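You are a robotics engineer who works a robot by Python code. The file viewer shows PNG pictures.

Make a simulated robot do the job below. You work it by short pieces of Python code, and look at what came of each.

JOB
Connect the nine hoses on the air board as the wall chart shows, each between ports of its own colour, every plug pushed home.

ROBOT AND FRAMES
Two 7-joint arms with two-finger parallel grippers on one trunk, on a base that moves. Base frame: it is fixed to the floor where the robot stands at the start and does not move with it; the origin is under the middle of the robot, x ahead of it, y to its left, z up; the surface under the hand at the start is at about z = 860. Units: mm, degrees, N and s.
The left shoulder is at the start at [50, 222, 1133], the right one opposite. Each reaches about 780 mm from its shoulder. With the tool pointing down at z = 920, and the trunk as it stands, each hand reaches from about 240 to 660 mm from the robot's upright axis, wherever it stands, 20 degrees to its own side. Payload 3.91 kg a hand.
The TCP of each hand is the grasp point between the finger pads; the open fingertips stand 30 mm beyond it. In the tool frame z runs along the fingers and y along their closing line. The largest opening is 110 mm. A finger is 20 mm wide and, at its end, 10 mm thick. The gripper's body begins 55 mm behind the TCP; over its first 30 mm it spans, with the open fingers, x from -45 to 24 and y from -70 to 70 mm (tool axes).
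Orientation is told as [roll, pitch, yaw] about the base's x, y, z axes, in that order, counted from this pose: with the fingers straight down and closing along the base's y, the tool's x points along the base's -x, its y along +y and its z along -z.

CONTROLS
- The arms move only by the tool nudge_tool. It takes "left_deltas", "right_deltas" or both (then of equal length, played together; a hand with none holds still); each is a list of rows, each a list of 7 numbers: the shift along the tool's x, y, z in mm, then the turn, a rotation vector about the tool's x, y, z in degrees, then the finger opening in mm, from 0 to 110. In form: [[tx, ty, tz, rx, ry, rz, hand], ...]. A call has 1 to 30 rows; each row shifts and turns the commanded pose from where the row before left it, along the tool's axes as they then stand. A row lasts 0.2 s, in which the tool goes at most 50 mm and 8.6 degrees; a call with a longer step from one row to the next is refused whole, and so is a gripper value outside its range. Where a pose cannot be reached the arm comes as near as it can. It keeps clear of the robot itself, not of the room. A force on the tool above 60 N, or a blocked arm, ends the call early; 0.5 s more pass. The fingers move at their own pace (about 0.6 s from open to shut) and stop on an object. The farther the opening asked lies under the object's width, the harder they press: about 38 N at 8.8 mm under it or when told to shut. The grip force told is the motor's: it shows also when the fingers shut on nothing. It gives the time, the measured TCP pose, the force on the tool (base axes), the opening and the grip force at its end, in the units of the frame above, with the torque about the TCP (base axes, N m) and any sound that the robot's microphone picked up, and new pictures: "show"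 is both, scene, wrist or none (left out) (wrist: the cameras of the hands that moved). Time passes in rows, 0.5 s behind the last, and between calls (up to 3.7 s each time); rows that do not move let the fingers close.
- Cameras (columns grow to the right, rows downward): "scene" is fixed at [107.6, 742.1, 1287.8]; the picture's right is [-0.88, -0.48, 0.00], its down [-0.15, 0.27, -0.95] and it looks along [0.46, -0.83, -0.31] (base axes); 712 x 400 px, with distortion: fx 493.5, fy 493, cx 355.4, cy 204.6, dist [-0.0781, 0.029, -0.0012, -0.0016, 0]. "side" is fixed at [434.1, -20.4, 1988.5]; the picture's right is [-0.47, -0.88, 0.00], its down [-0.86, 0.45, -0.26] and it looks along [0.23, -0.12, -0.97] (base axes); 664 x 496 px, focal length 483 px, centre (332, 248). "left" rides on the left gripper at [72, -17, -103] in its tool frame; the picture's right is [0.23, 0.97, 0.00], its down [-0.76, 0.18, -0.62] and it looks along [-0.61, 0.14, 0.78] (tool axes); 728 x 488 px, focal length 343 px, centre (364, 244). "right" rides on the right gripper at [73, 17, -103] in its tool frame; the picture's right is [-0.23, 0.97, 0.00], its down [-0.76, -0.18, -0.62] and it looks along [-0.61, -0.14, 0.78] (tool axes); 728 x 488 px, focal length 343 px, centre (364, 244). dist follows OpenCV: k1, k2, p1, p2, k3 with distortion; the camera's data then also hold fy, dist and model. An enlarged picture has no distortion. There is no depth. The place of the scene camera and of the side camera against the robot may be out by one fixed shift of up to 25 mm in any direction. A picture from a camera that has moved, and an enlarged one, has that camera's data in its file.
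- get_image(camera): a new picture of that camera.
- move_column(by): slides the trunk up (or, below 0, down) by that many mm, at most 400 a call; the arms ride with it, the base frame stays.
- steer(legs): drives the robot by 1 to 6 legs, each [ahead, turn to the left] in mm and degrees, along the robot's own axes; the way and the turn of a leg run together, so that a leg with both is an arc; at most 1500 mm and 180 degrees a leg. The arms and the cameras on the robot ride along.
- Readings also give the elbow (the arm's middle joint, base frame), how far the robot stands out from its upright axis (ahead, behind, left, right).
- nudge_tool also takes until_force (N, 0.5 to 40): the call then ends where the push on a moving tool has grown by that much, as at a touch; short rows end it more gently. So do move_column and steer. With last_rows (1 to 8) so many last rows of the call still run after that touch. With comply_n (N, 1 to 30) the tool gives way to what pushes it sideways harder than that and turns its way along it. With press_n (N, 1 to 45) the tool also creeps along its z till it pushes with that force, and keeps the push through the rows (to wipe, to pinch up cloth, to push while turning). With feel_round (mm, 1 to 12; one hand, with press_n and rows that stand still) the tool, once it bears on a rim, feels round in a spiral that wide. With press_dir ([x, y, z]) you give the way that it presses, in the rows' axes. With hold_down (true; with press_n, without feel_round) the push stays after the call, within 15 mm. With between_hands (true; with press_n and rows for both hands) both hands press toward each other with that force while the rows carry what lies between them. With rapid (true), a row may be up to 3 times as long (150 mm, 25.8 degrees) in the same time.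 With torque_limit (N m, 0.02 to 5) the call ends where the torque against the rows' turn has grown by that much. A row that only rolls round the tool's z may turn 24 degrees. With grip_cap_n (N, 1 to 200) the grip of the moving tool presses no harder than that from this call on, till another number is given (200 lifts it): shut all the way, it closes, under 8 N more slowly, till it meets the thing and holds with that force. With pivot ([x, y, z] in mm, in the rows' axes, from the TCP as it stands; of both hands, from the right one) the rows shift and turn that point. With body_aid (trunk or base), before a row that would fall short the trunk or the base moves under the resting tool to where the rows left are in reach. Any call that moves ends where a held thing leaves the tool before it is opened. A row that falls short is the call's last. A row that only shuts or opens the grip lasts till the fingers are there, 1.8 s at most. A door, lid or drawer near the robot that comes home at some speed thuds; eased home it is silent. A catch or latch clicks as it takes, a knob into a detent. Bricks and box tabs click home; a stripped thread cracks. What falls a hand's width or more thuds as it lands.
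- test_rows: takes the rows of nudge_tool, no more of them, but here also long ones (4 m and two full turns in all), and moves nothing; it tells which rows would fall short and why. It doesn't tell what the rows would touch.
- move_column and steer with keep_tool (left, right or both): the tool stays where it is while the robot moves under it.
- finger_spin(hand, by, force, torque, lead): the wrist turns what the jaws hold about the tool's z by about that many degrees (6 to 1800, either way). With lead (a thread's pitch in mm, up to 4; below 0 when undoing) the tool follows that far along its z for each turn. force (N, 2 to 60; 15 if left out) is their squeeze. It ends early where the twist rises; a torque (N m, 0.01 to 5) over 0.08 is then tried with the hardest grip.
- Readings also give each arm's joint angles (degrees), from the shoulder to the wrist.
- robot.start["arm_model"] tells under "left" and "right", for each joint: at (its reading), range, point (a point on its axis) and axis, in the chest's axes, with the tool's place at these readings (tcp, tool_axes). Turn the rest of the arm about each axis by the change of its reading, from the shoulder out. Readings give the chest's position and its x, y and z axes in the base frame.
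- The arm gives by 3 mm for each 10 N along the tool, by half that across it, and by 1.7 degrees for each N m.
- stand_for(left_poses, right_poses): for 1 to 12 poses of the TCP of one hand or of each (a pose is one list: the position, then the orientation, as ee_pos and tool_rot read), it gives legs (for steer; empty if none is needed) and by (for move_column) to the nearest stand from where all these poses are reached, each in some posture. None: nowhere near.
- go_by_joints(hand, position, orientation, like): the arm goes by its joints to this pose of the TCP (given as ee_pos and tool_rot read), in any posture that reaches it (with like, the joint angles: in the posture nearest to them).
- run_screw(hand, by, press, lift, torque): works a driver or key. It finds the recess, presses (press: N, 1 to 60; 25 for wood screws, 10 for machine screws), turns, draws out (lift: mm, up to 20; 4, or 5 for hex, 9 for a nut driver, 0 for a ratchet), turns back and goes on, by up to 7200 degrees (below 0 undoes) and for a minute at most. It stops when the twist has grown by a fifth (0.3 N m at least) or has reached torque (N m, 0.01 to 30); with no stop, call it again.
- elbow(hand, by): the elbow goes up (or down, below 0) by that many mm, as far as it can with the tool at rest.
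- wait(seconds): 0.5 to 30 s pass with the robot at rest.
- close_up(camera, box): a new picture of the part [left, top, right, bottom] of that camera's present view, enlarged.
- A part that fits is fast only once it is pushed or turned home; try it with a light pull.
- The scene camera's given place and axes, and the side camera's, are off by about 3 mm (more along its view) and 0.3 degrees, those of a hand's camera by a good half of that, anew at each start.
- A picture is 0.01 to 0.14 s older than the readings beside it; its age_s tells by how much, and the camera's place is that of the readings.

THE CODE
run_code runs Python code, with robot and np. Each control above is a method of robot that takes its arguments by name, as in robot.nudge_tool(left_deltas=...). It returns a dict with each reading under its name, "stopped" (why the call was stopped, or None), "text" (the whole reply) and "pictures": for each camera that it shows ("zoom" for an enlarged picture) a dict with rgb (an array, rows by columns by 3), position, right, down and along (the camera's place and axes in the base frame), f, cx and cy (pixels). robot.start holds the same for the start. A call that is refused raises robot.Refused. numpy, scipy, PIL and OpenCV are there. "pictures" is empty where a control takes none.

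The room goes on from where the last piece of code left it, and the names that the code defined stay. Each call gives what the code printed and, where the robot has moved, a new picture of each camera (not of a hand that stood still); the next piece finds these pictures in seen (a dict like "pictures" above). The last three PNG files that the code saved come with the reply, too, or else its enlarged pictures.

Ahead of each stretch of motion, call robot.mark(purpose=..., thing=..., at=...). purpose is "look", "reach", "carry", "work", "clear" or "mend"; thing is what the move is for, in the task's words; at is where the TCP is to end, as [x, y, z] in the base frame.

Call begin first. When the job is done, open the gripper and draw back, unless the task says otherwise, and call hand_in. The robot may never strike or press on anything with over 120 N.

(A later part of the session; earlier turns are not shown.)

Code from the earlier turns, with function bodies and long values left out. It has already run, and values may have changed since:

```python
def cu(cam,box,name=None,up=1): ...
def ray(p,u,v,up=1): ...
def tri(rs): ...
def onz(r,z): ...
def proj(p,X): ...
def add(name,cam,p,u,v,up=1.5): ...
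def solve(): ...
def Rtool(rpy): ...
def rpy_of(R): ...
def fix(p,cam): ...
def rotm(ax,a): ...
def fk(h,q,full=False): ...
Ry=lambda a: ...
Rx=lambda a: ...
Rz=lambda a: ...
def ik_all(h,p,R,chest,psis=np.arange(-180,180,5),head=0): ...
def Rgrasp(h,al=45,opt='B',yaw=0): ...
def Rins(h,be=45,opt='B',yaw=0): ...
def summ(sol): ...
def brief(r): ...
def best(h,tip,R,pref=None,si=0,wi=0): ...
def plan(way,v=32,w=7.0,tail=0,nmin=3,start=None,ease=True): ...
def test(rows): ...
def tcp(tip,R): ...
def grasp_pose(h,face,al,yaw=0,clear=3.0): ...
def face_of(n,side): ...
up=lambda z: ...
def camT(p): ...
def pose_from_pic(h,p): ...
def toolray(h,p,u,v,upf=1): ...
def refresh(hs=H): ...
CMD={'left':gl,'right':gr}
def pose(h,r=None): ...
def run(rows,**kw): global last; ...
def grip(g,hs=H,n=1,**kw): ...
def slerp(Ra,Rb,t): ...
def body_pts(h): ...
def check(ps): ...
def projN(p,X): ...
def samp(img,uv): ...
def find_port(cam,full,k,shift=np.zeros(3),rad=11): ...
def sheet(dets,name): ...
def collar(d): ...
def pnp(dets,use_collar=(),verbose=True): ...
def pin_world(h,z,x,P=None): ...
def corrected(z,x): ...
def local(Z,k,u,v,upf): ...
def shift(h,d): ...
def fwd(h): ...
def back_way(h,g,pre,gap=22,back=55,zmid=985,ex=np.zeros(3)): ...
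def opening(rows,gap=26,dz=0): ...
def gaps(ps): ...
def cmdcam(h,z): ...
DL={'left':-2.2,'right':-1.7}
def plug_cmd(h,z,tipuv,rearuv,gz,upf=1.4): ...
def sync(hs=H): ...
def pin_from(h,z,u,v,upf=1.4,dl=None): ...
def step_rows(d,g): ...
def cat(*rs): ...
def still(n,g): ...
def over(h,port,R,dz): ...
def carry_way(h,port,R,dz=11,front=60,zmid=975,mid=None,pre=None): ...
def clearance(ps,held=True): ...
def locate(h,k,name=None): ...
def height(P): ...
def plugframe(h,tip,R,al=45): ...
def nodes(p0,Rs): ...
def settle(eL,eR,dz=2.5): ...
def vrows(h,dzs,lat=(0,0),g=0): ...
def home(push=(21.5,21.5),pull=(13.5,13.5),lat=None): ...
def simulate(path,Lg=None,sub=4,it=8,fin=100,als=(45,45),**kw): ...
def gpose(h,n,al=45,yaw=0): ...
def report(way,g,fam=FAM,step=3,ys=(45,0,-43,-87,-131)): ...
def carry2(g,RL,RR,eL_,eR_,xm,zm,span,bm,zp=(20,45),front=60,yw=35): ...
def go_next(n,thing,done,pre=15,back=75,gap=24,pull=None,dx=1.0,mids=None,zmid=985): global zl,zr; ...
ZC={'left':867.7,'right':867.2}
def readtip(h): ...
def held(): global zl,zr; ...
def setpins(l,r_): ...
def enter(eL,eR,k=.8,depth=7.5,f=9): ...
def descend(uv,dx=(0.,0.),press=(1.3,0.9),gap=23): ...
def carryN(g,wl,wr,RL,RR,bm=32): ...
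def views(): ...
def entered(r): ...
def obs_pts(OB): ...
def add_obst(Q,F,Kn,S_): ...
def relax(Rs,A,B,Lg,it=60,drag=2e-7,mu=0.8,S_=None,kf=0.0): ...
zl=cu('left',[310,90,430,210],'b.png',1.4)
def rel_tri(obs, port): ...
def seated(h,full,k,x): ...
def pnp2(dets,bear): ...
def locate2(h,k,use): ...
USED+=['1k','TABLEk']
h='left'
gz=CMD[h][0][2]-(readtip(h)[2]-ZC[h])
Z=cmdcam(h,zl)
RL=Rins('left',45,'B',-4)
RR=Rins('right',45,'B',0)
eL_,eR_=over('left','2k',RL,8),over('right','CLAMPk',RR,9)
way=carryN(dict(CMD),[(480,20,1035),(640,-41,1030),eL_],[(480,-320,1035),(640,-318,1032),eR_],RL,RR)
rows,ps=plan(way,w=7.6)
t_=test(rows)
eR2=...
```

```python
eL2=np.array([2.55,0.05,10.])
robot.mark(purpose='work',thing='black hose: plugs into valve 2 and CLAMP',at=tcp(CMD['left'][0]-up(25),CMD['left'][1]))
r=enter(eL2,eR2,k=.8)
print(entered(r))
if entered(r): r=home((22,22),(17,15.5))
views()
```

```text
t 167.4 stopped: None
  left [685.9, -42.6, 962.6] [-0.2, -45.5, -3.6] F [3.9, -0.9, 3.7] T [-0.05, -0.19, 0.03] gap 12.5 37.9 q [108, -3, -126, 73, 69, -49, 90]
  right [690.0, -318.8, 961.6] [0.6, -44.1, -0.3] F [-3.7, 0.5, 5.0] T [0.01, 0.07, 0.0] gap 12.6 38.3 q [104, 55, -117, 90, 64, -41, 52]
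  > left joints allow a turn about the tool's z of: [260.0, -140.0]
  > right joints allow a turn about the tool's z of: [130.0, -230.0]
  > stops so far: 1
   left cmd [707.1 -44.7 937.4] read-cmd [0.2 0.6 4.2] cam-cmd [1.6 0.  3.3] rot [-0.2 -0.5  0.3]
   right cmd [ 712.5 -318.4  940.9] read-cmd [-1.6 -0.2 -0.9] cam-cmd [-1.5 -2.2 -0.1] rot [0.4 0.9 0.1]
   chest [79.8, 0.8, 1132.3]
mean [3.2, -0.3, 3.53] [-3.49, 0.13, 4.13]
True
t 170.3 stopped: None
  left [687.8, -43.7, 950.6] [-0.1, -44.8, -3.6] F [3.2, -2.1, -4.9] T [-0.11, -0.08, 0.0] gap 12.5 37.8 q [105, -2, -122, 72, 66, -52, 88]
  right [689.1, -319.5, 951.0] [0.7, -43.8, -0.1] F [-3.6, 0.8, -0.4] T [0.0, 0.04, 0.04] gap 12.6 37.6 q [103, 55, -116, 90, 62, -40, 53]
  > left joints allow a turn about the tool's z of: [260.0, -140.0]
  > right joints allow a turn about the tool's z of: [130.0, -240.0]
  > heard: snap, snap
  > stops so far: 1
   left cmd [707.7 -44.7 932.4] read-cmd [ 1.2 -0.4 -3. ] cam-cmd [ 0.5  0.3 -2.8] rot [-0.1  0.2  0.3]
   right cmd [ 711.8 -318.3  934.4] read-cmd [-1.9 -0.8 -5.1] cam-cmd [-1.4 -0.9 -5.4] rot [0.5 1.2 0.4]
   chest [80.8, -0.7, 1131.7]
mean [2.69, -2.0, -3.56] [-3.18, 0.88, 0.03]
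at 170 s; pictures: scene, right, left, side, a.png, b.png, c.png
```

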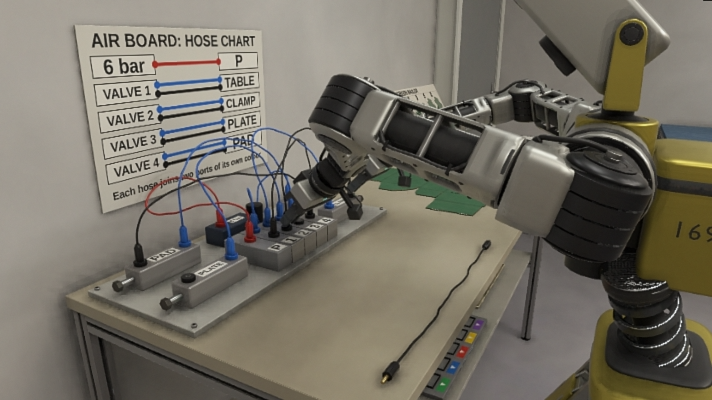

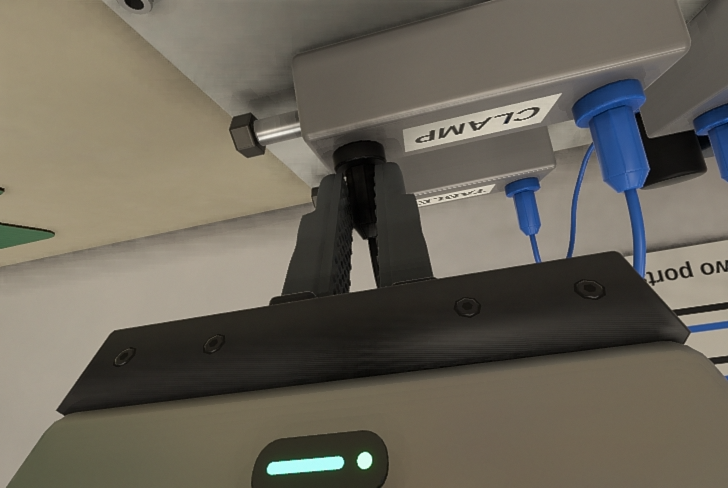

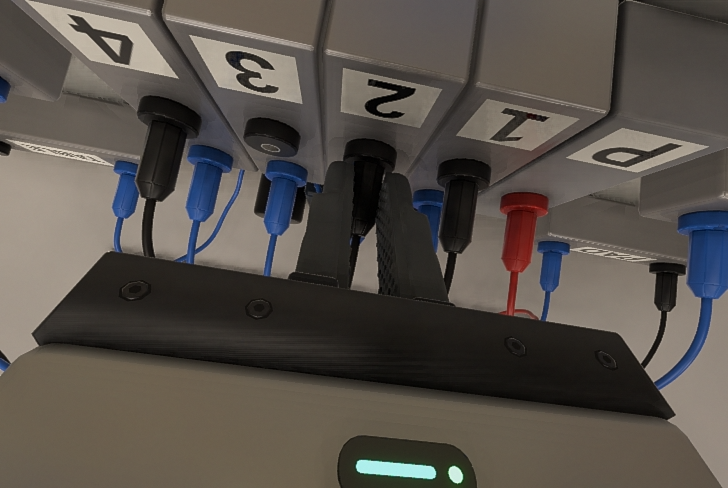

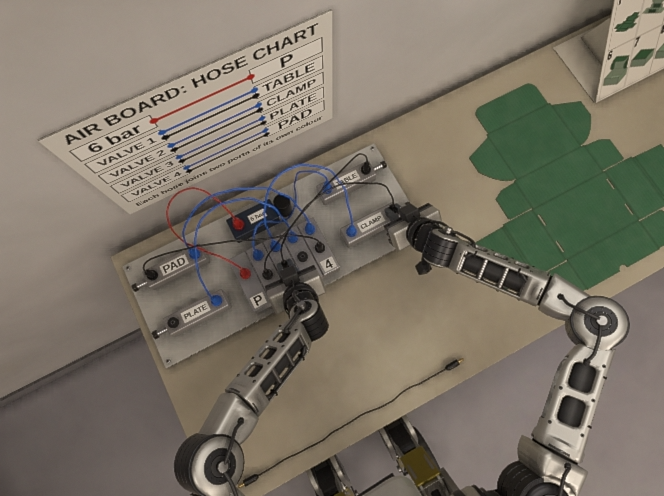

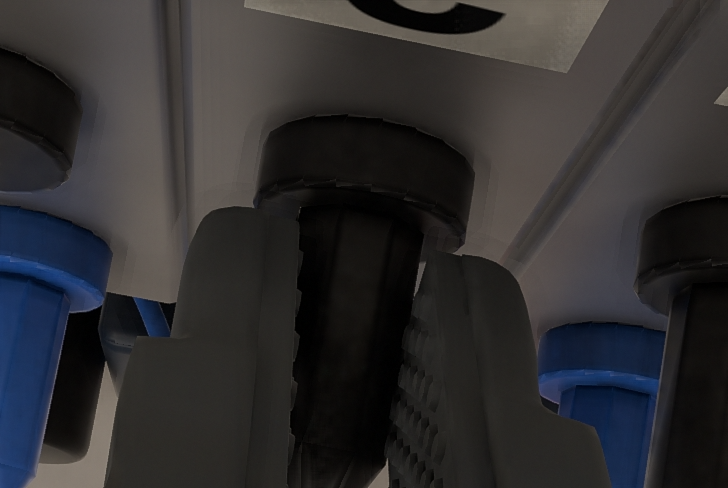

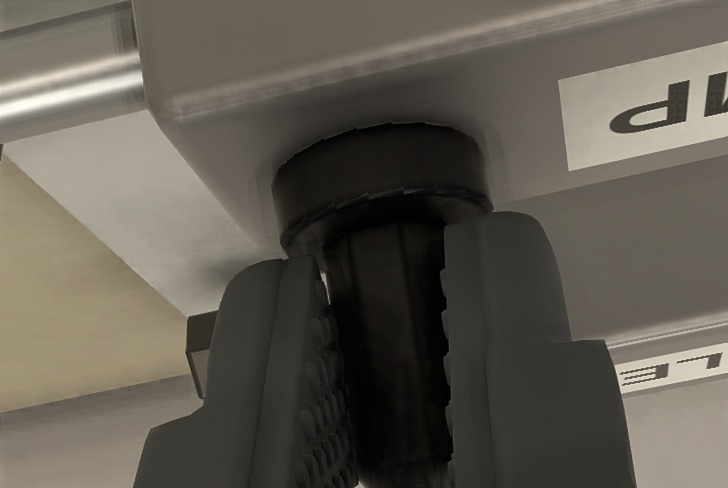

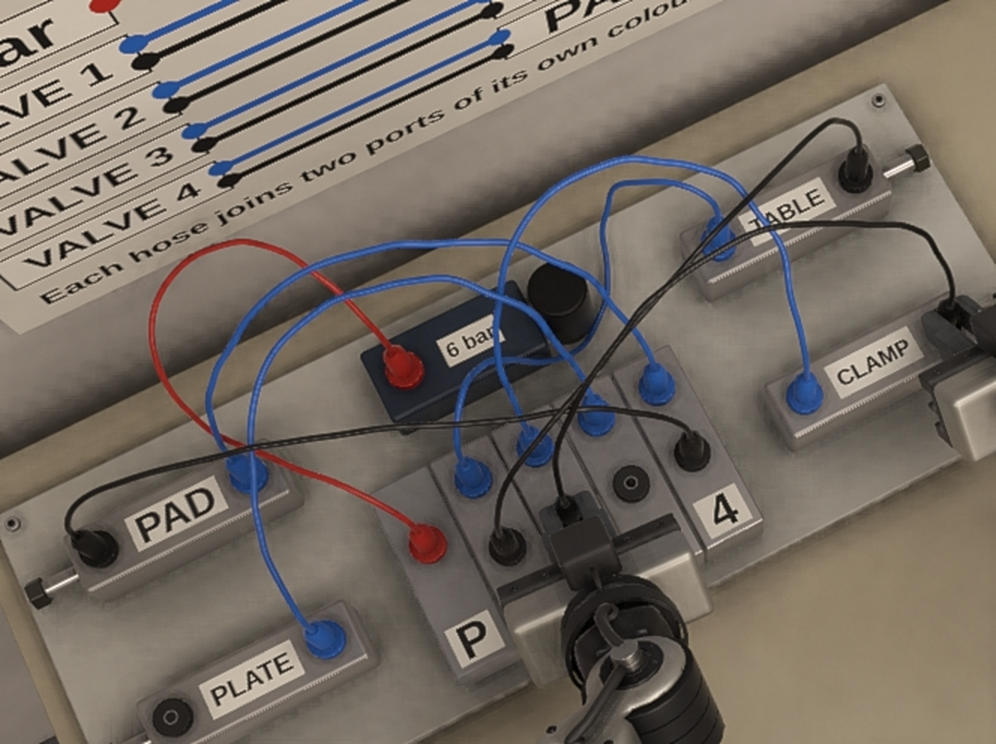

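```python
r=run({'right_deltas':vrows('right',[1.8,1.4,0,0])}); print(r.get('right_mean force'))
cu('right',[295,110,415,230],'b.png',1.)
```

```text
t 171.2 stopped: None
  left [687.9, -43.8, 950.7] [-0.2, -44.6, -3.6] F [0.2, -1.8, -4.1] T [-0.11, 0.03, -0.03] gap 12.5 38.5 q [105, -2, -122, 72, 66, -52, 88]
  right [689.3, -319.5, 951.1] [0.6, -43.5, -0.3] F [-1.5, 1.5, -8.3] T [0.03, 0.14, 0.05] gap 12.6 38.1 q [103, 55, -116, 90, 63, -41, 53]
  > right joints allow a turn about the tool's z of: [130.0, -240.0]
  > stops so far: 1
   left cmd [707.7 -44.7 932.4] read-cmd [ 1.2 -0.5 -3. ] cam-cmd [ 2.3  0.5 -1.5] rot [-0.1  0.4  0.3]
   right cmd [ 711.8 -318.3  937.6] read-cmd [-1.8 -1.  -8.3] cam-cmd [-1.  -0.6 -7.5] rot [0.4 1.5 0.1]
   chest [80.3, -0.9, 1132.2]
[-1.26, 0.96, -7.7]
at 171 s; pictures: scene, side, b.png
```

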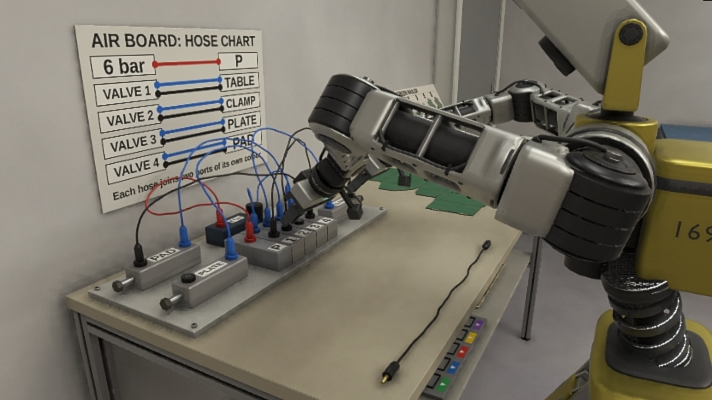

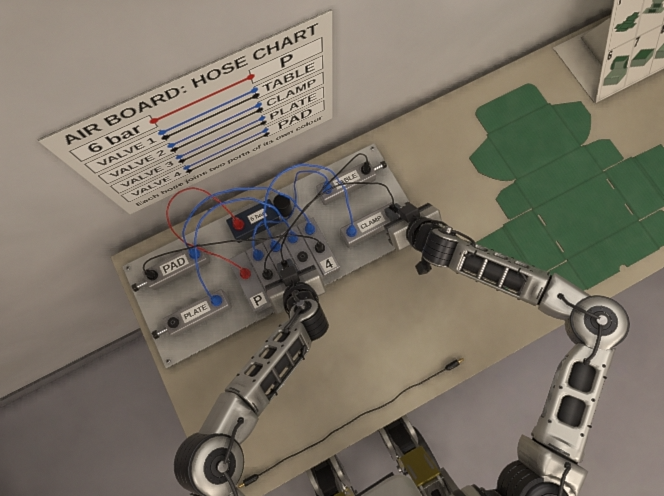

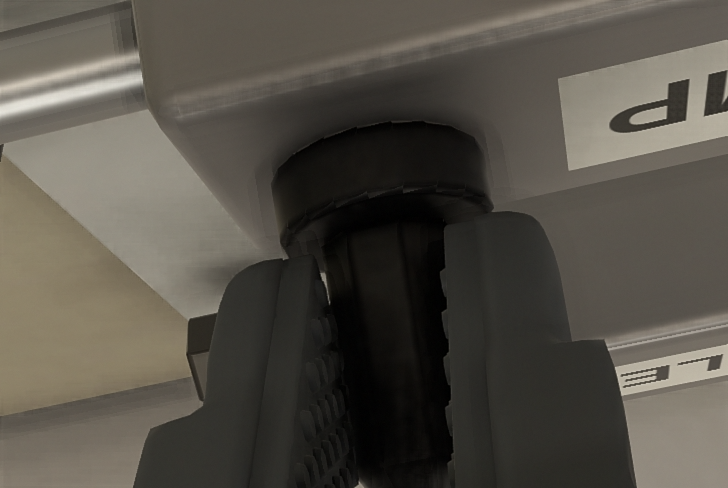

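```python
USED+=['2k','CLAMPk']
g,r=go_next(9,'black hose (valve 3 - PLATE)','black hose (valve 2 - CLAMP)',dx=0.5,back=70,zmid=975,mids={'left':[490,85,975]})
```

```text
least clearance of the hand bodies (51, 'left', 21, [365.0, 142.0, 910.0])
gaps 83
TEST 23 rows: every row is in reach
t 177.3 stopped: None
  left [337.7, 211.7, 904.8] [-0.6, 44.9, -90.2] F [1.1, 0.0, 0.0] T [0.01, -0.03, 0.01] gap 24.1 0.1 q [111, 16, -132, 133, 97, -92, 17]
  right [339.9, -256.2, 903.2] [0.8, 44.5, 90.5] F [0.6, 0.5, 0.7] T [0.01, 0.02, 0.0] gap 24.9 0.1 q [107, 30, -131, 137, 87, -101, 13]
  > left joints allow a turn about the tool's z of: [190.0, -160.0]
  > right joints allow a turn about the tool's z of: [160.0, -180.0]
  > stops so far: 1
   left cmd [340.  233.7 881.7] read-cmd [-2.6 -0.8  1.9] cam-cmd [-1.4 -1.7  1.6] rot [-0.1  0.4  0.2]
   right cmd [ 343.2 -276.6  883.4] read-cmd [-3.6 -0.6 -1.6] cam-cmd [-2.1  0.5 -0.3] rot [ 0.5  0.6 -0.1]
   chest [80.6, 0.9, 1132.7]
at 177 s; pictures: scene, right, left, side, a.png, b.png, c.png
```

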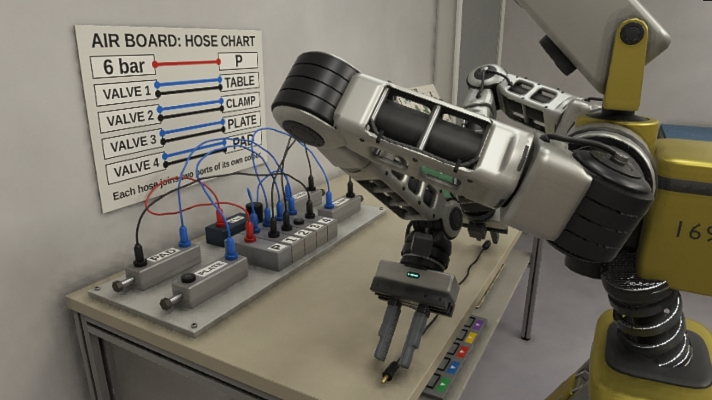

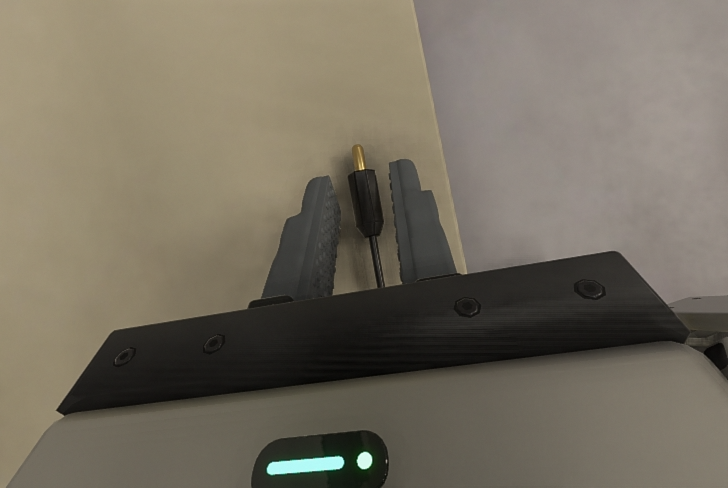

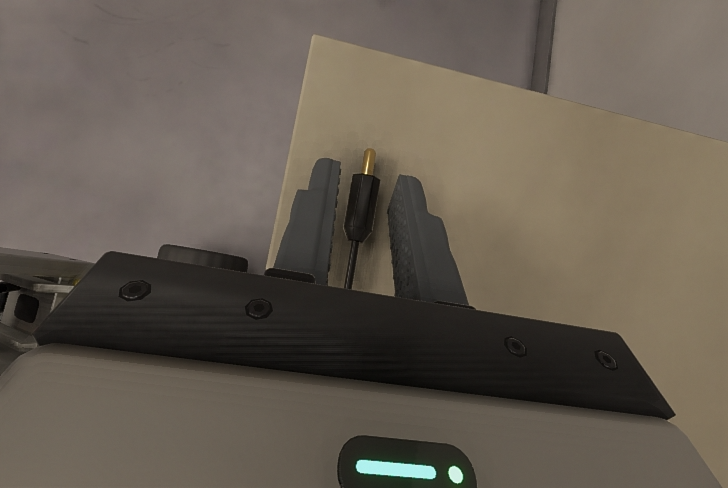

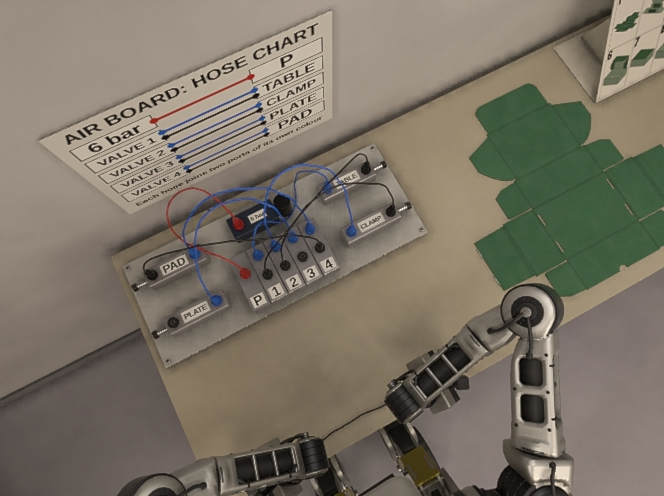

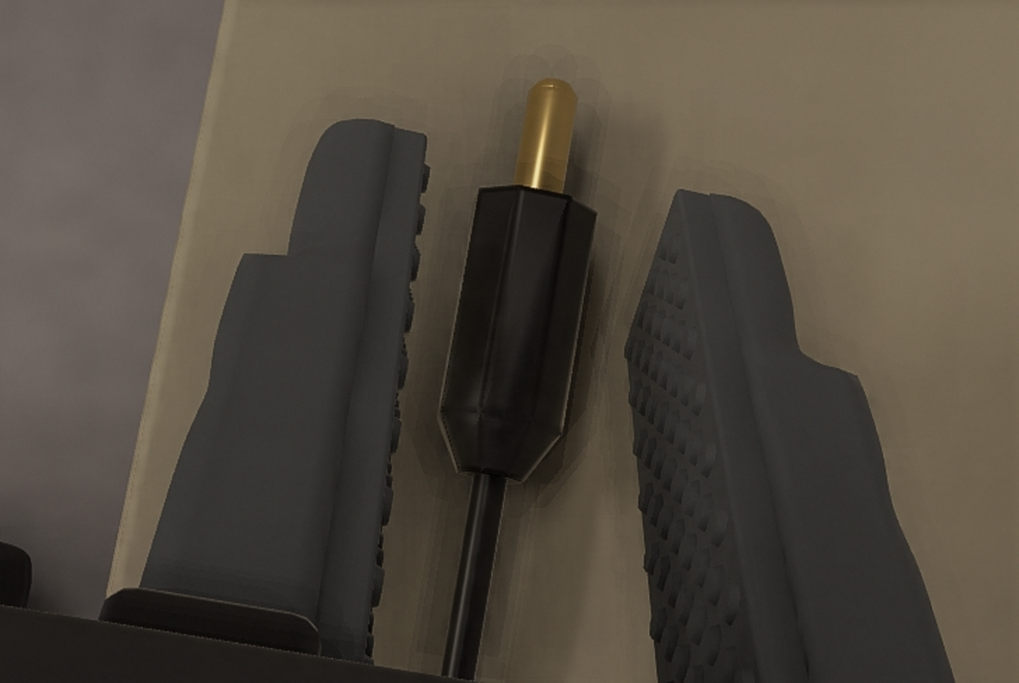

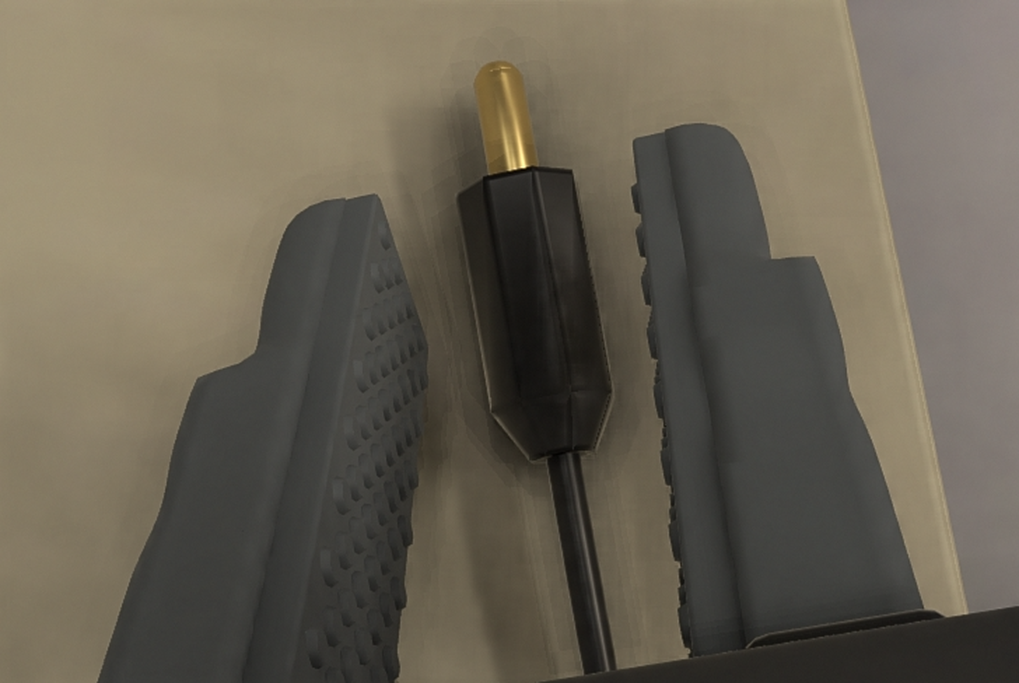

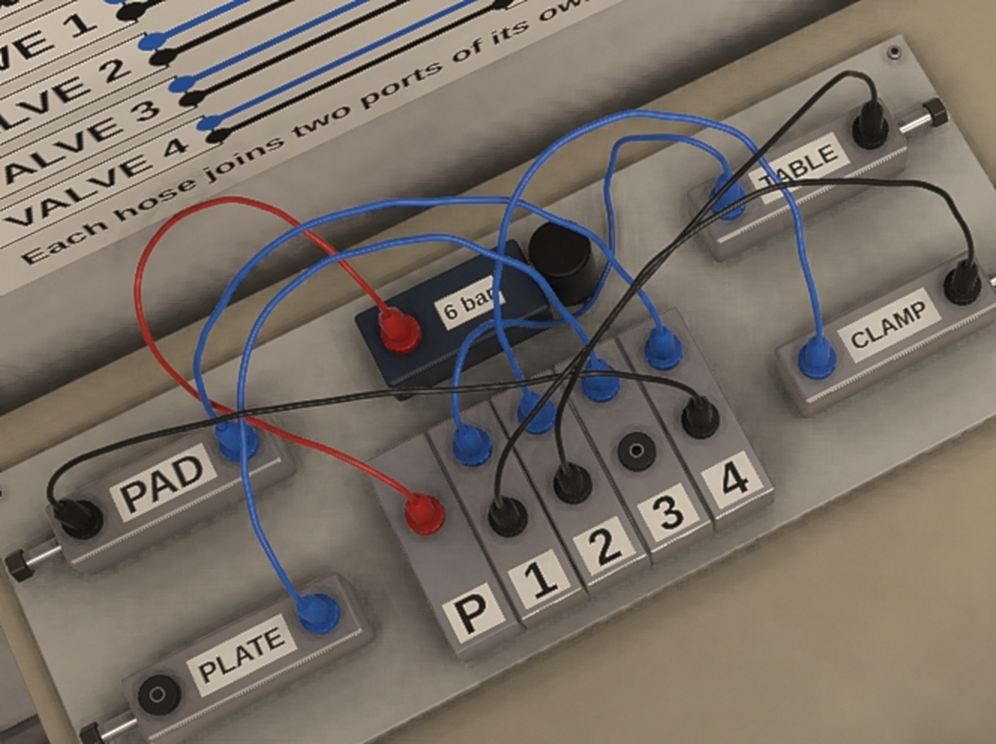

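```python
rows=descend({'left':((555,80),(488,474)),'right':((496,63),(565,454))},press=(1.5,0.5))
r=run(cat(rows,still(1,23),still(1,0))); held()
```

```text
left face [341.6 245.7 863.7] yaw -0.1 len 47.2
  -> [  1.5  -0.2 -17.2]
right face [ 344.7 -291.   866.4] yaw 0.4 len 47.1
  -> [  1.5  -2.2 -15.7]
t 179.2 stopped: None
  left [341.8, 211.8, 889.8] [-0.5, 44.9, -90.1] F [-0.5, -0.2, -0.1] T [0.0, 0.02, -0.03] gap 12.8 37.8 q [109, 15, -133, 131, 95, -92, 18]
  right [342.9, -258.3, 890.3] [0.9, 44.4, 91.1] F [0.7, 0.1, 0.4] T [-0.02, -0.02, 0.01] gap 12.6 37.9 q [105, 30, -132, 136, 84, -100, 13]
  > left joints allow a turn about the tool's z of: [190.0, -160.0]
  > right joints allow a turn about the tool's z of: [160.0, -180.0]
  > stops so far: 1
   left cmd [341.6 233.5 864.4] read-cmd [-0.  -0.5  4.1] cam-cmd [ 1.4 -2.   3.3] rot [-0.1  0.4  0.3]
   right cmd [ 344.7 -278.8  867.6] read-cmd [-1.9 -0.5  1.2] cam-cmd [-0.9  1.  -0.2] rot [0.6 0.6 0.2]
   chest [80.6, 0.9, 1132.7]
at 179 s; pictures: scene, right, left, side, a.png, b.png
```

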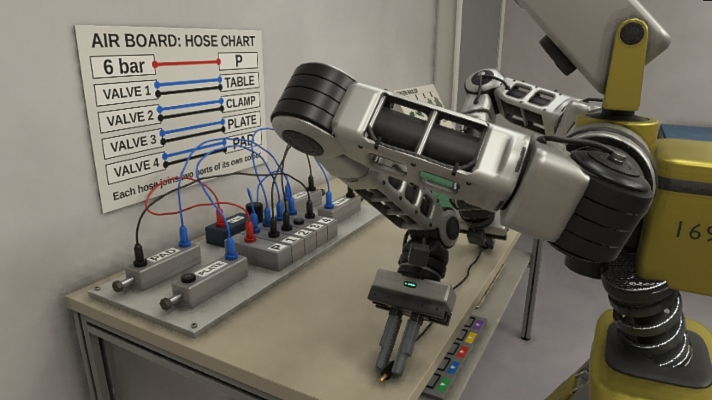

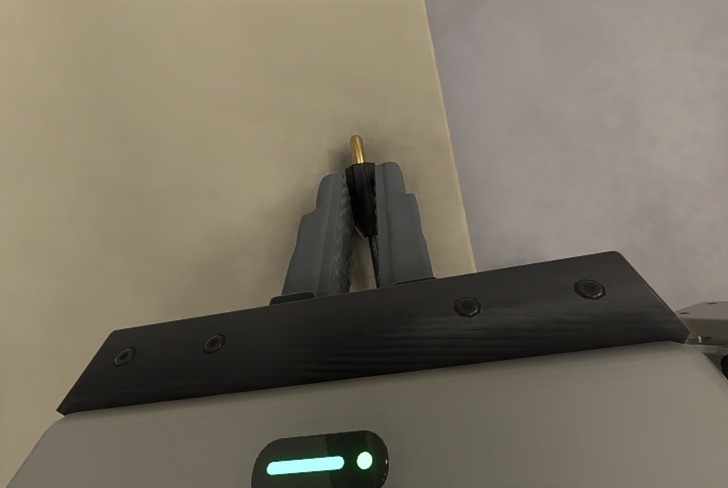

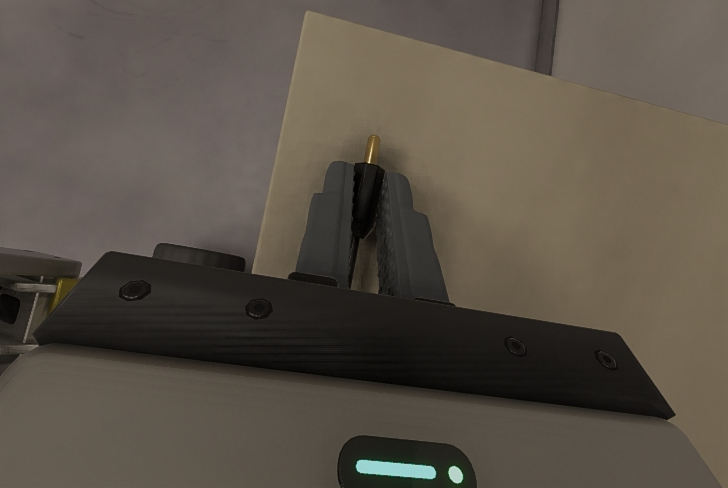

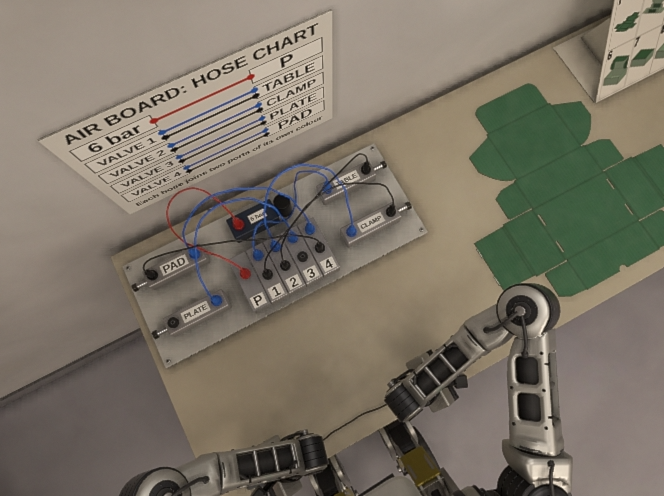

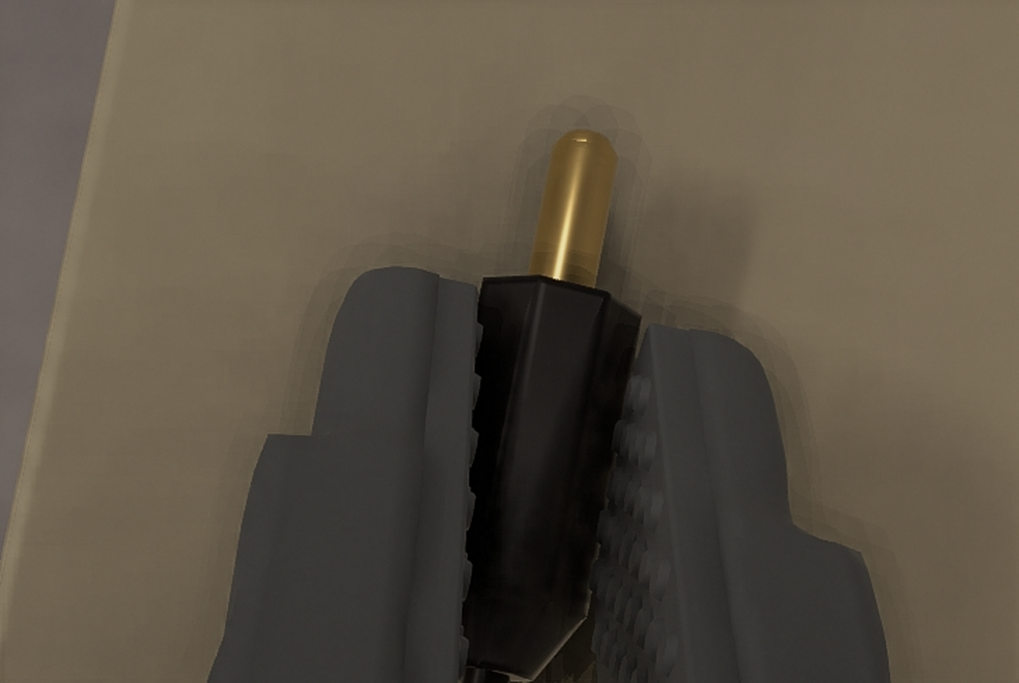

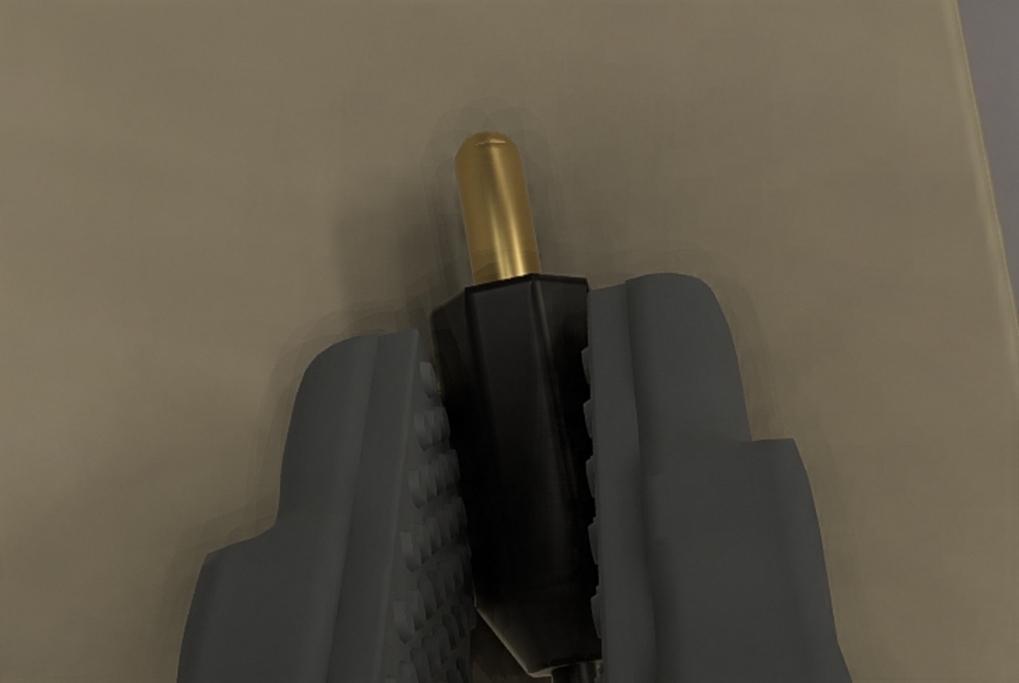

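```python
setpins((586,131),(485,133))
RL=Rins('left',45,'B',-2); RR=Rins('right',45,'B',3)
eL_,eR_=over('left','PLATEk',RL,8.5)+[-.5,0,0],over('right','3k',RR,8.5)+[.3,0,0]
way=carryN(dict(CMD),[(460,226,1030),(635,229,1025),eL_],[(460,-116,1030),(635,-89,1027),eR_],RL,RR)
rows,ps=plan(way,w=7.6); clearance(ps); check(ps); t_=test(rows)
if 'every row' in t_['text']:
    robot.mark(purpose='carry',thing='black hose (valve 3 - PLATE)',at=tcp(eL_,RL))
    r=run(rows)
    eL,ZL=locate('left','PLATEk','a.png'); eR,ZR=locate('right','3k','b.png')
    eL2=locate2('left','PLATEk',['PLATEb','PADb']); eR2=locate2('right','3k',['2k','4k','1k','CLAMPb','P'])
    views()
```

```text
left [17.   0.5 50.1] 26.19
right [17.4  0.2 49.8] 26.29
least clearance of the hand bodies (47, 'left', 0, [319.0, 138.0, 906.0])
hand-hand min 90 ; span [505, 494, 484, 472, 457, 439, 420, 401, 383, 366, 352, 343, 334, 328, 324, 320, 318, 318, 318, 318, 317, 317]
TEST 22 rows: every row is in reach
t 184.0 stopped: None
  left [687.1, 229.1, 975.9] [-0.1, -44.5, -1.7] F [-0.4, -0.6, 0.3] T [0.01, 0.02, -0.01] gap 12.8 37.9 q [111, 43, -124, 96, 60, -44, 70]
  right [691.9, -89.3, 977.5] [0.6, -44.1, 2.4] F [0.8, -0.1, -0.1] T [0.0, -0.03, -0.05] gap 12.6 37.5 q [104, 24, -114, 89, 59, -54, 78]
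  > left joints allow a turn about the tool's z of: [250.0, -110.0]
  > right joints allow a turn about the tool's z of: [170.0, -260.0]
  > stops so far: 1
   left cmd [708.9 228.6 954.8] read-cmd [-0.8 -0.1 -0.3] cam-cmd [-1.2 -1.   0.4] rot [-0.1  0.5  0.2]
   right cmd [711.1 -88.5 957.3] read-cmd [ 1.7  0.4 -1.3] cam-cmd [0.9 0.4 0.7] rot [ 0.4  0.9 -0.2]
   chest [80.4, -0.3, 1134.5]
   pnp dx [-4.73, 1.01, 0.21, 0.01, 0.03, 0.02] sd [0.82, 0.6, 0.66] n 1 cost 1.7 [('PLATEk', np.float64(23.95))]
left PLATEk pin-port [-4.62, -1.86, 11.02] used ['PLATEk'] true-cmd [-6.4 -0.1  0.7] tilt [-0.3 -0. ]
   pnp dx [-5.28, 0.95, -1.23, 0.01, 0.05, 0.01] sd [0.81, 0.59, 0.66] n 1 cost 2.1 [('3k', np.float64(23.96))]
right 3k pin-port [-1.17, 0.72, 12.2] used ['3k'] true-cmd [-4.7  1.5 -0.5] tilt [-0.8  0.4]
   pnp2 [-2.46, 1.5, -0.99, 0.0, 0.01, -0.09] sd [0.51, 0.43, 0.57] res [0.0, -0.0, 0.2, -0.3]
   pnp2 [-2.47, 1.48, -0.98, 0.0, 0.01, -0.08] sd [0.51, 0.43, 0.57] res [0.0, -0.0, 0.2, -0.2]
    ['PLATEk'] [('PLATEb', 23.85, -0.04), ('PADb', 23.79, 0.04)]
left PLATEk pin-port [-2.31, -1.67, 9.88]
   pnp2 [-3.05, 1.46, -2.54, 0.0, 0.03, -0.25] sd [0.35, 0.4, 0.52] res [0.2, -0.1, 0.1, 0.1, 0.1, -0.3, -0.4]
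   pnp2 [-3.06, 1.48, -2.54, 0.0, 0.03, -0.25] sd [0.35, 0.4, 0.52] res [0.1, -0.1, 0.1, 0.1, 0.1, -0.3, -0.4]
    ['3k'] [('2k', 23.66, -0.03), ('4k', 23.56, -0.03), ('1k', 23.81, -0.02), ('CLAMPb', 23.81, 0.07), ('P', 23.77, 0.09)]
right 3k pin-port [1.05, 0.57, 10.96]
at 184 s; pictures: scene, right, left, side, a.png, b.png, c.png
```

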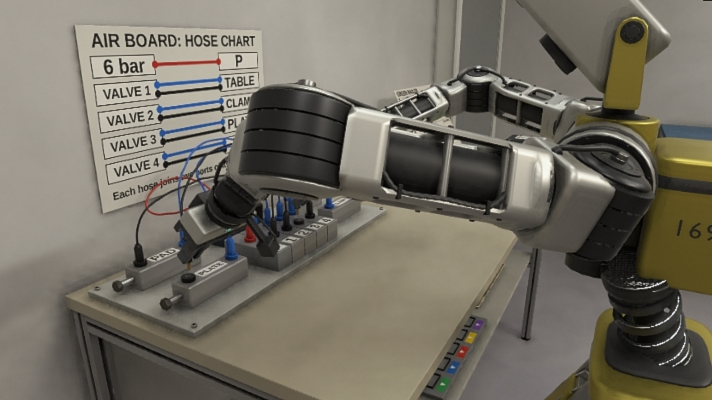

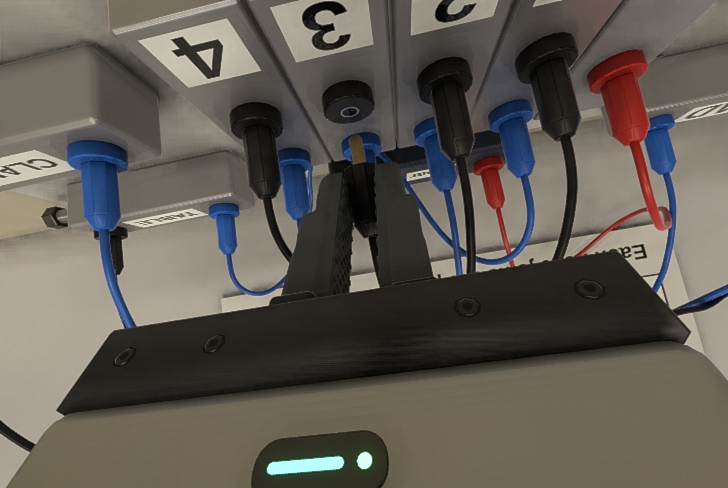

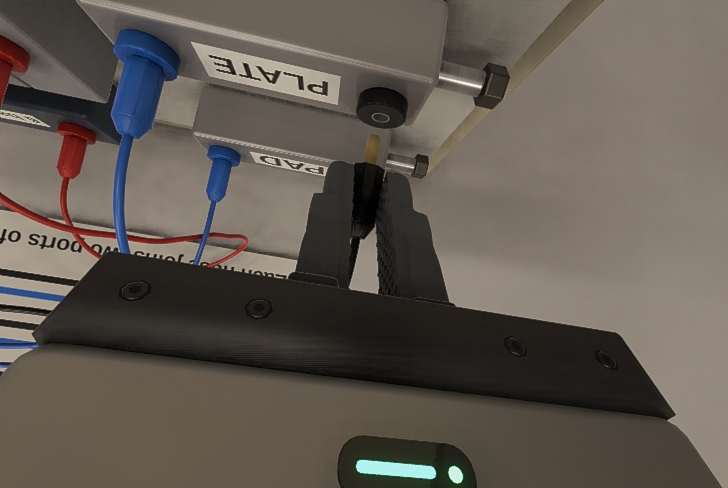

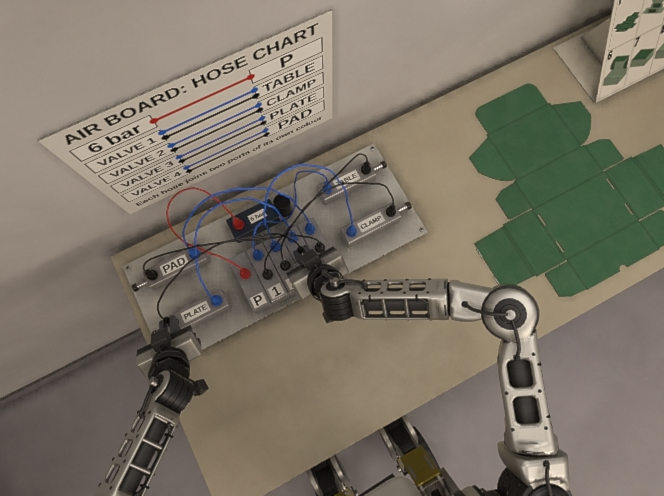

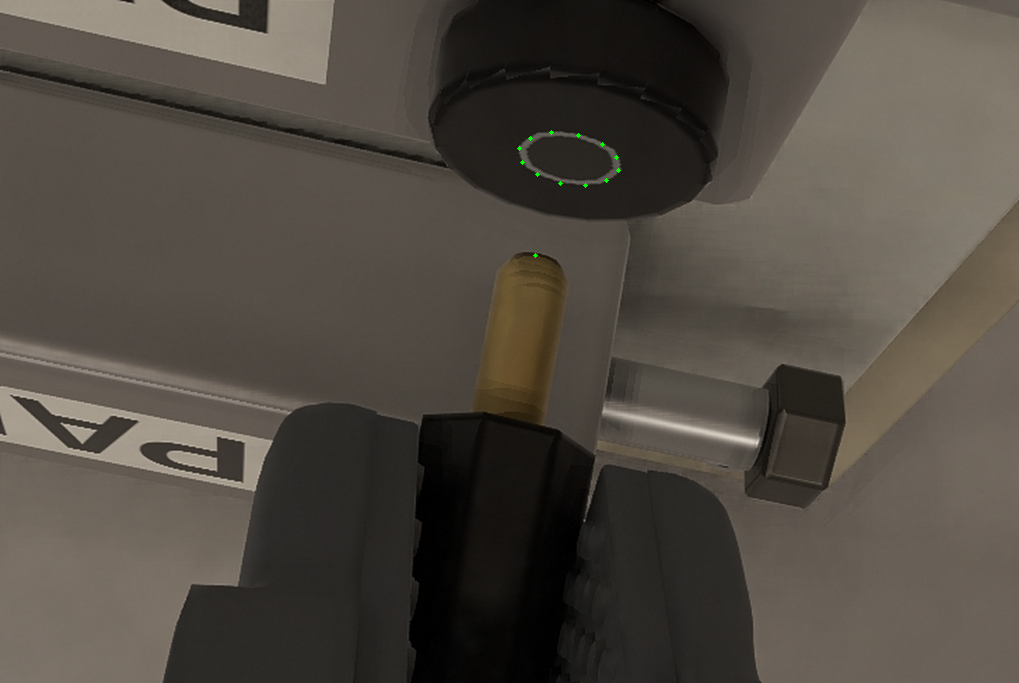

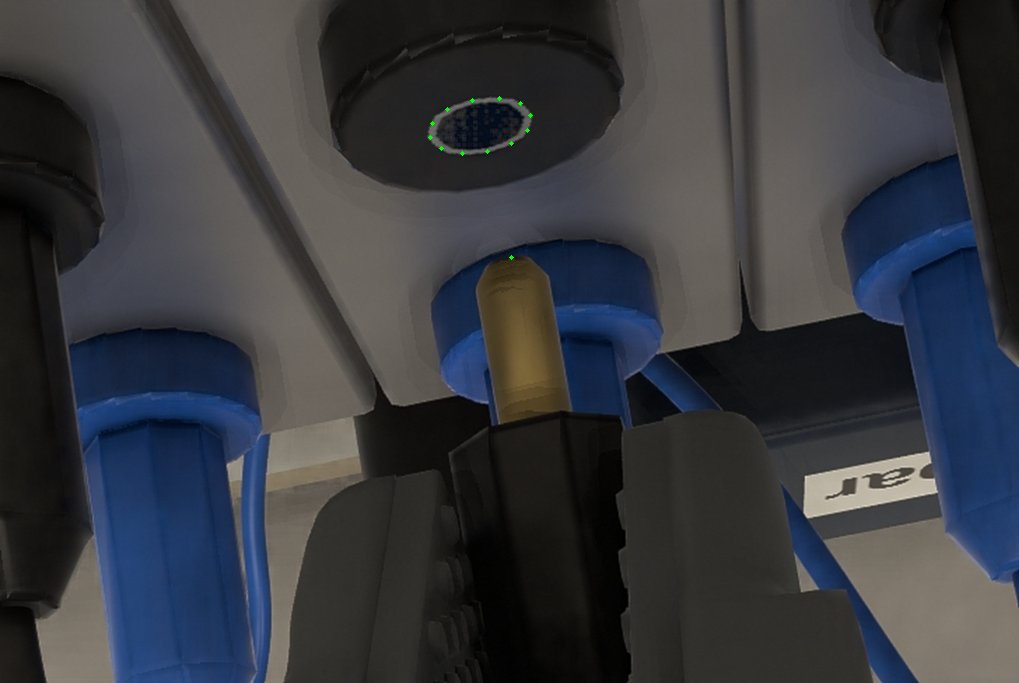

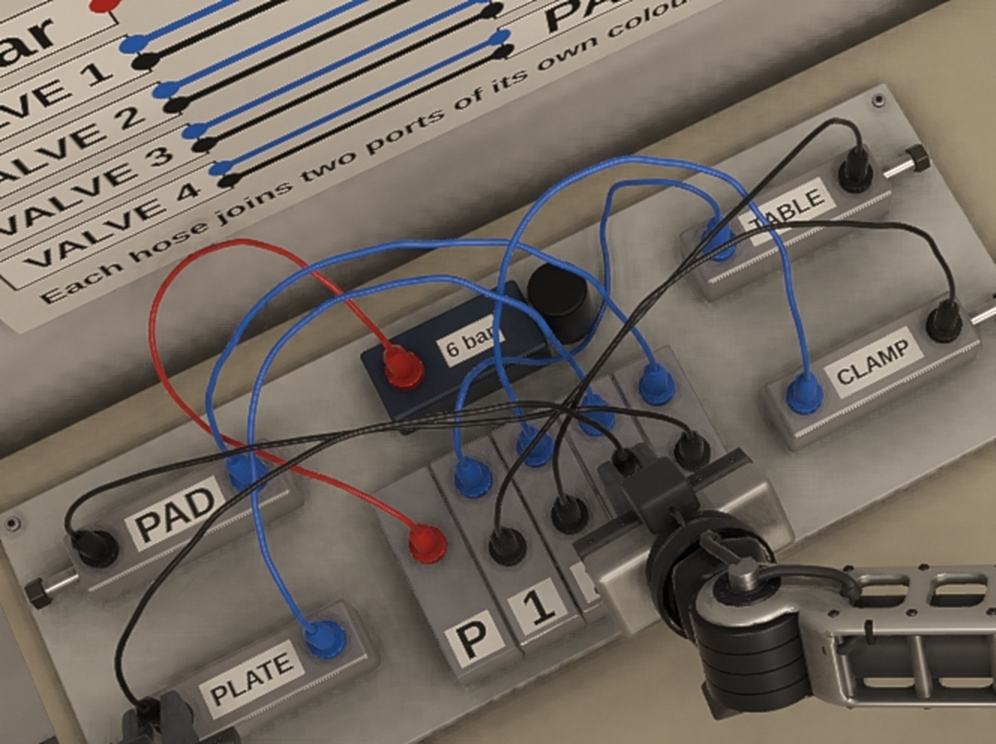

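```python
robot.mark(purpose='work',thing='black hose: plugs into PLATE and valve 3',at=tcp(CMD['left'][0]-up(25),CMD['left'][1]))
r=enter(eL2,eR2,k=.75)
print(entered(r))
if entered(r): r=home((22,22),(17,16.8))
views()
```

```text
t 186.3 stopped: None
  left [689.7, 230.8, 960.1] [-0.3, -45.0, -1.7] F [0.6, -1.4, 2.9] T [-0.07, -0.1, -0.05] gap 12.8 37.6 q [109, 43, -124, 95, 57, -42, 71]
  right [688.8, -89.6, 961.8] [1.1, -44.4, 2.4] F [0.9, 2.3, 3.6] T [0.1, -0.12, 0.04] gap 12.6 38.0 q [103, 24, -116, 89, 56, -53, 81]
  > left joints allow a turn about the tool's z of: [250.0, -120.0]
  > right joints allow a turn about the tool's z of: [170.0, -270.0]
  > stops so far: 1
   left cmd [710.6 229.8 937.4] read-cmd [0.3 0.2 1.5] cam-cmd [-0.8  0.1  1.6] rot [-0.2  0.   0.1]
   right cmd [710.3 -88.9 938.8] read-cmd [-0.5  0.8  1.5] cam-cmd [-0.8 -0.3  2.1] rot [0.8 0.6 0.2]
   chest [80.6, -0.6, 1132.5]
mean [1.25, -1.56, 2.71] [1.15, 1.89, 3.91]
True
t 189.2 stopped: None
  left [689.0, 230.1, 950.6] [-0.4, -44.5, -1.8] F [2.5, -3.5, -6.3] T [-0.12, -0.11, -0.06] gap 12.8 38.2 q [108, 43, -125, 94, 57, -41, 72]
  right [689.4, -89.8, 952.8] [0.8, -43.8, 2.5] F [-2.6, 0.4, -2.5] T [0.04, 0.05, 0.01] gap 12.6 37.7 q [103, 23, -116, 89, 56, -52, 81]
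  > left joints allow a turn about the tool's z of: [250.0, -120.0]
  > right joints allow a turn about the tool's z of: [170.0, -270.0]
  > heard: snap, snap
  > stops so far: 1
   left cmd [710.8 229.5 932.4] read-cmd [-0.8 -0.3 -3.2] cam-cmd [-0.1 -0.3 -3.7] rot [-0.3  0.5 -0.1]
   right cmd [710.5 -88.5 933.6] read-cmd [-0.4  0.  -2.5] cam-cmd [-0.5  0.7 -3.3] rot [0.5 1.2 0.1]
   chest [81.4, 0.7, 1132.3]
mean [3.18, -3.0, -6.36] [-3.15, 1.63, -2.08]
at 189 s; pictures: scene, right, left, side, a.png, b.png, c.png
```

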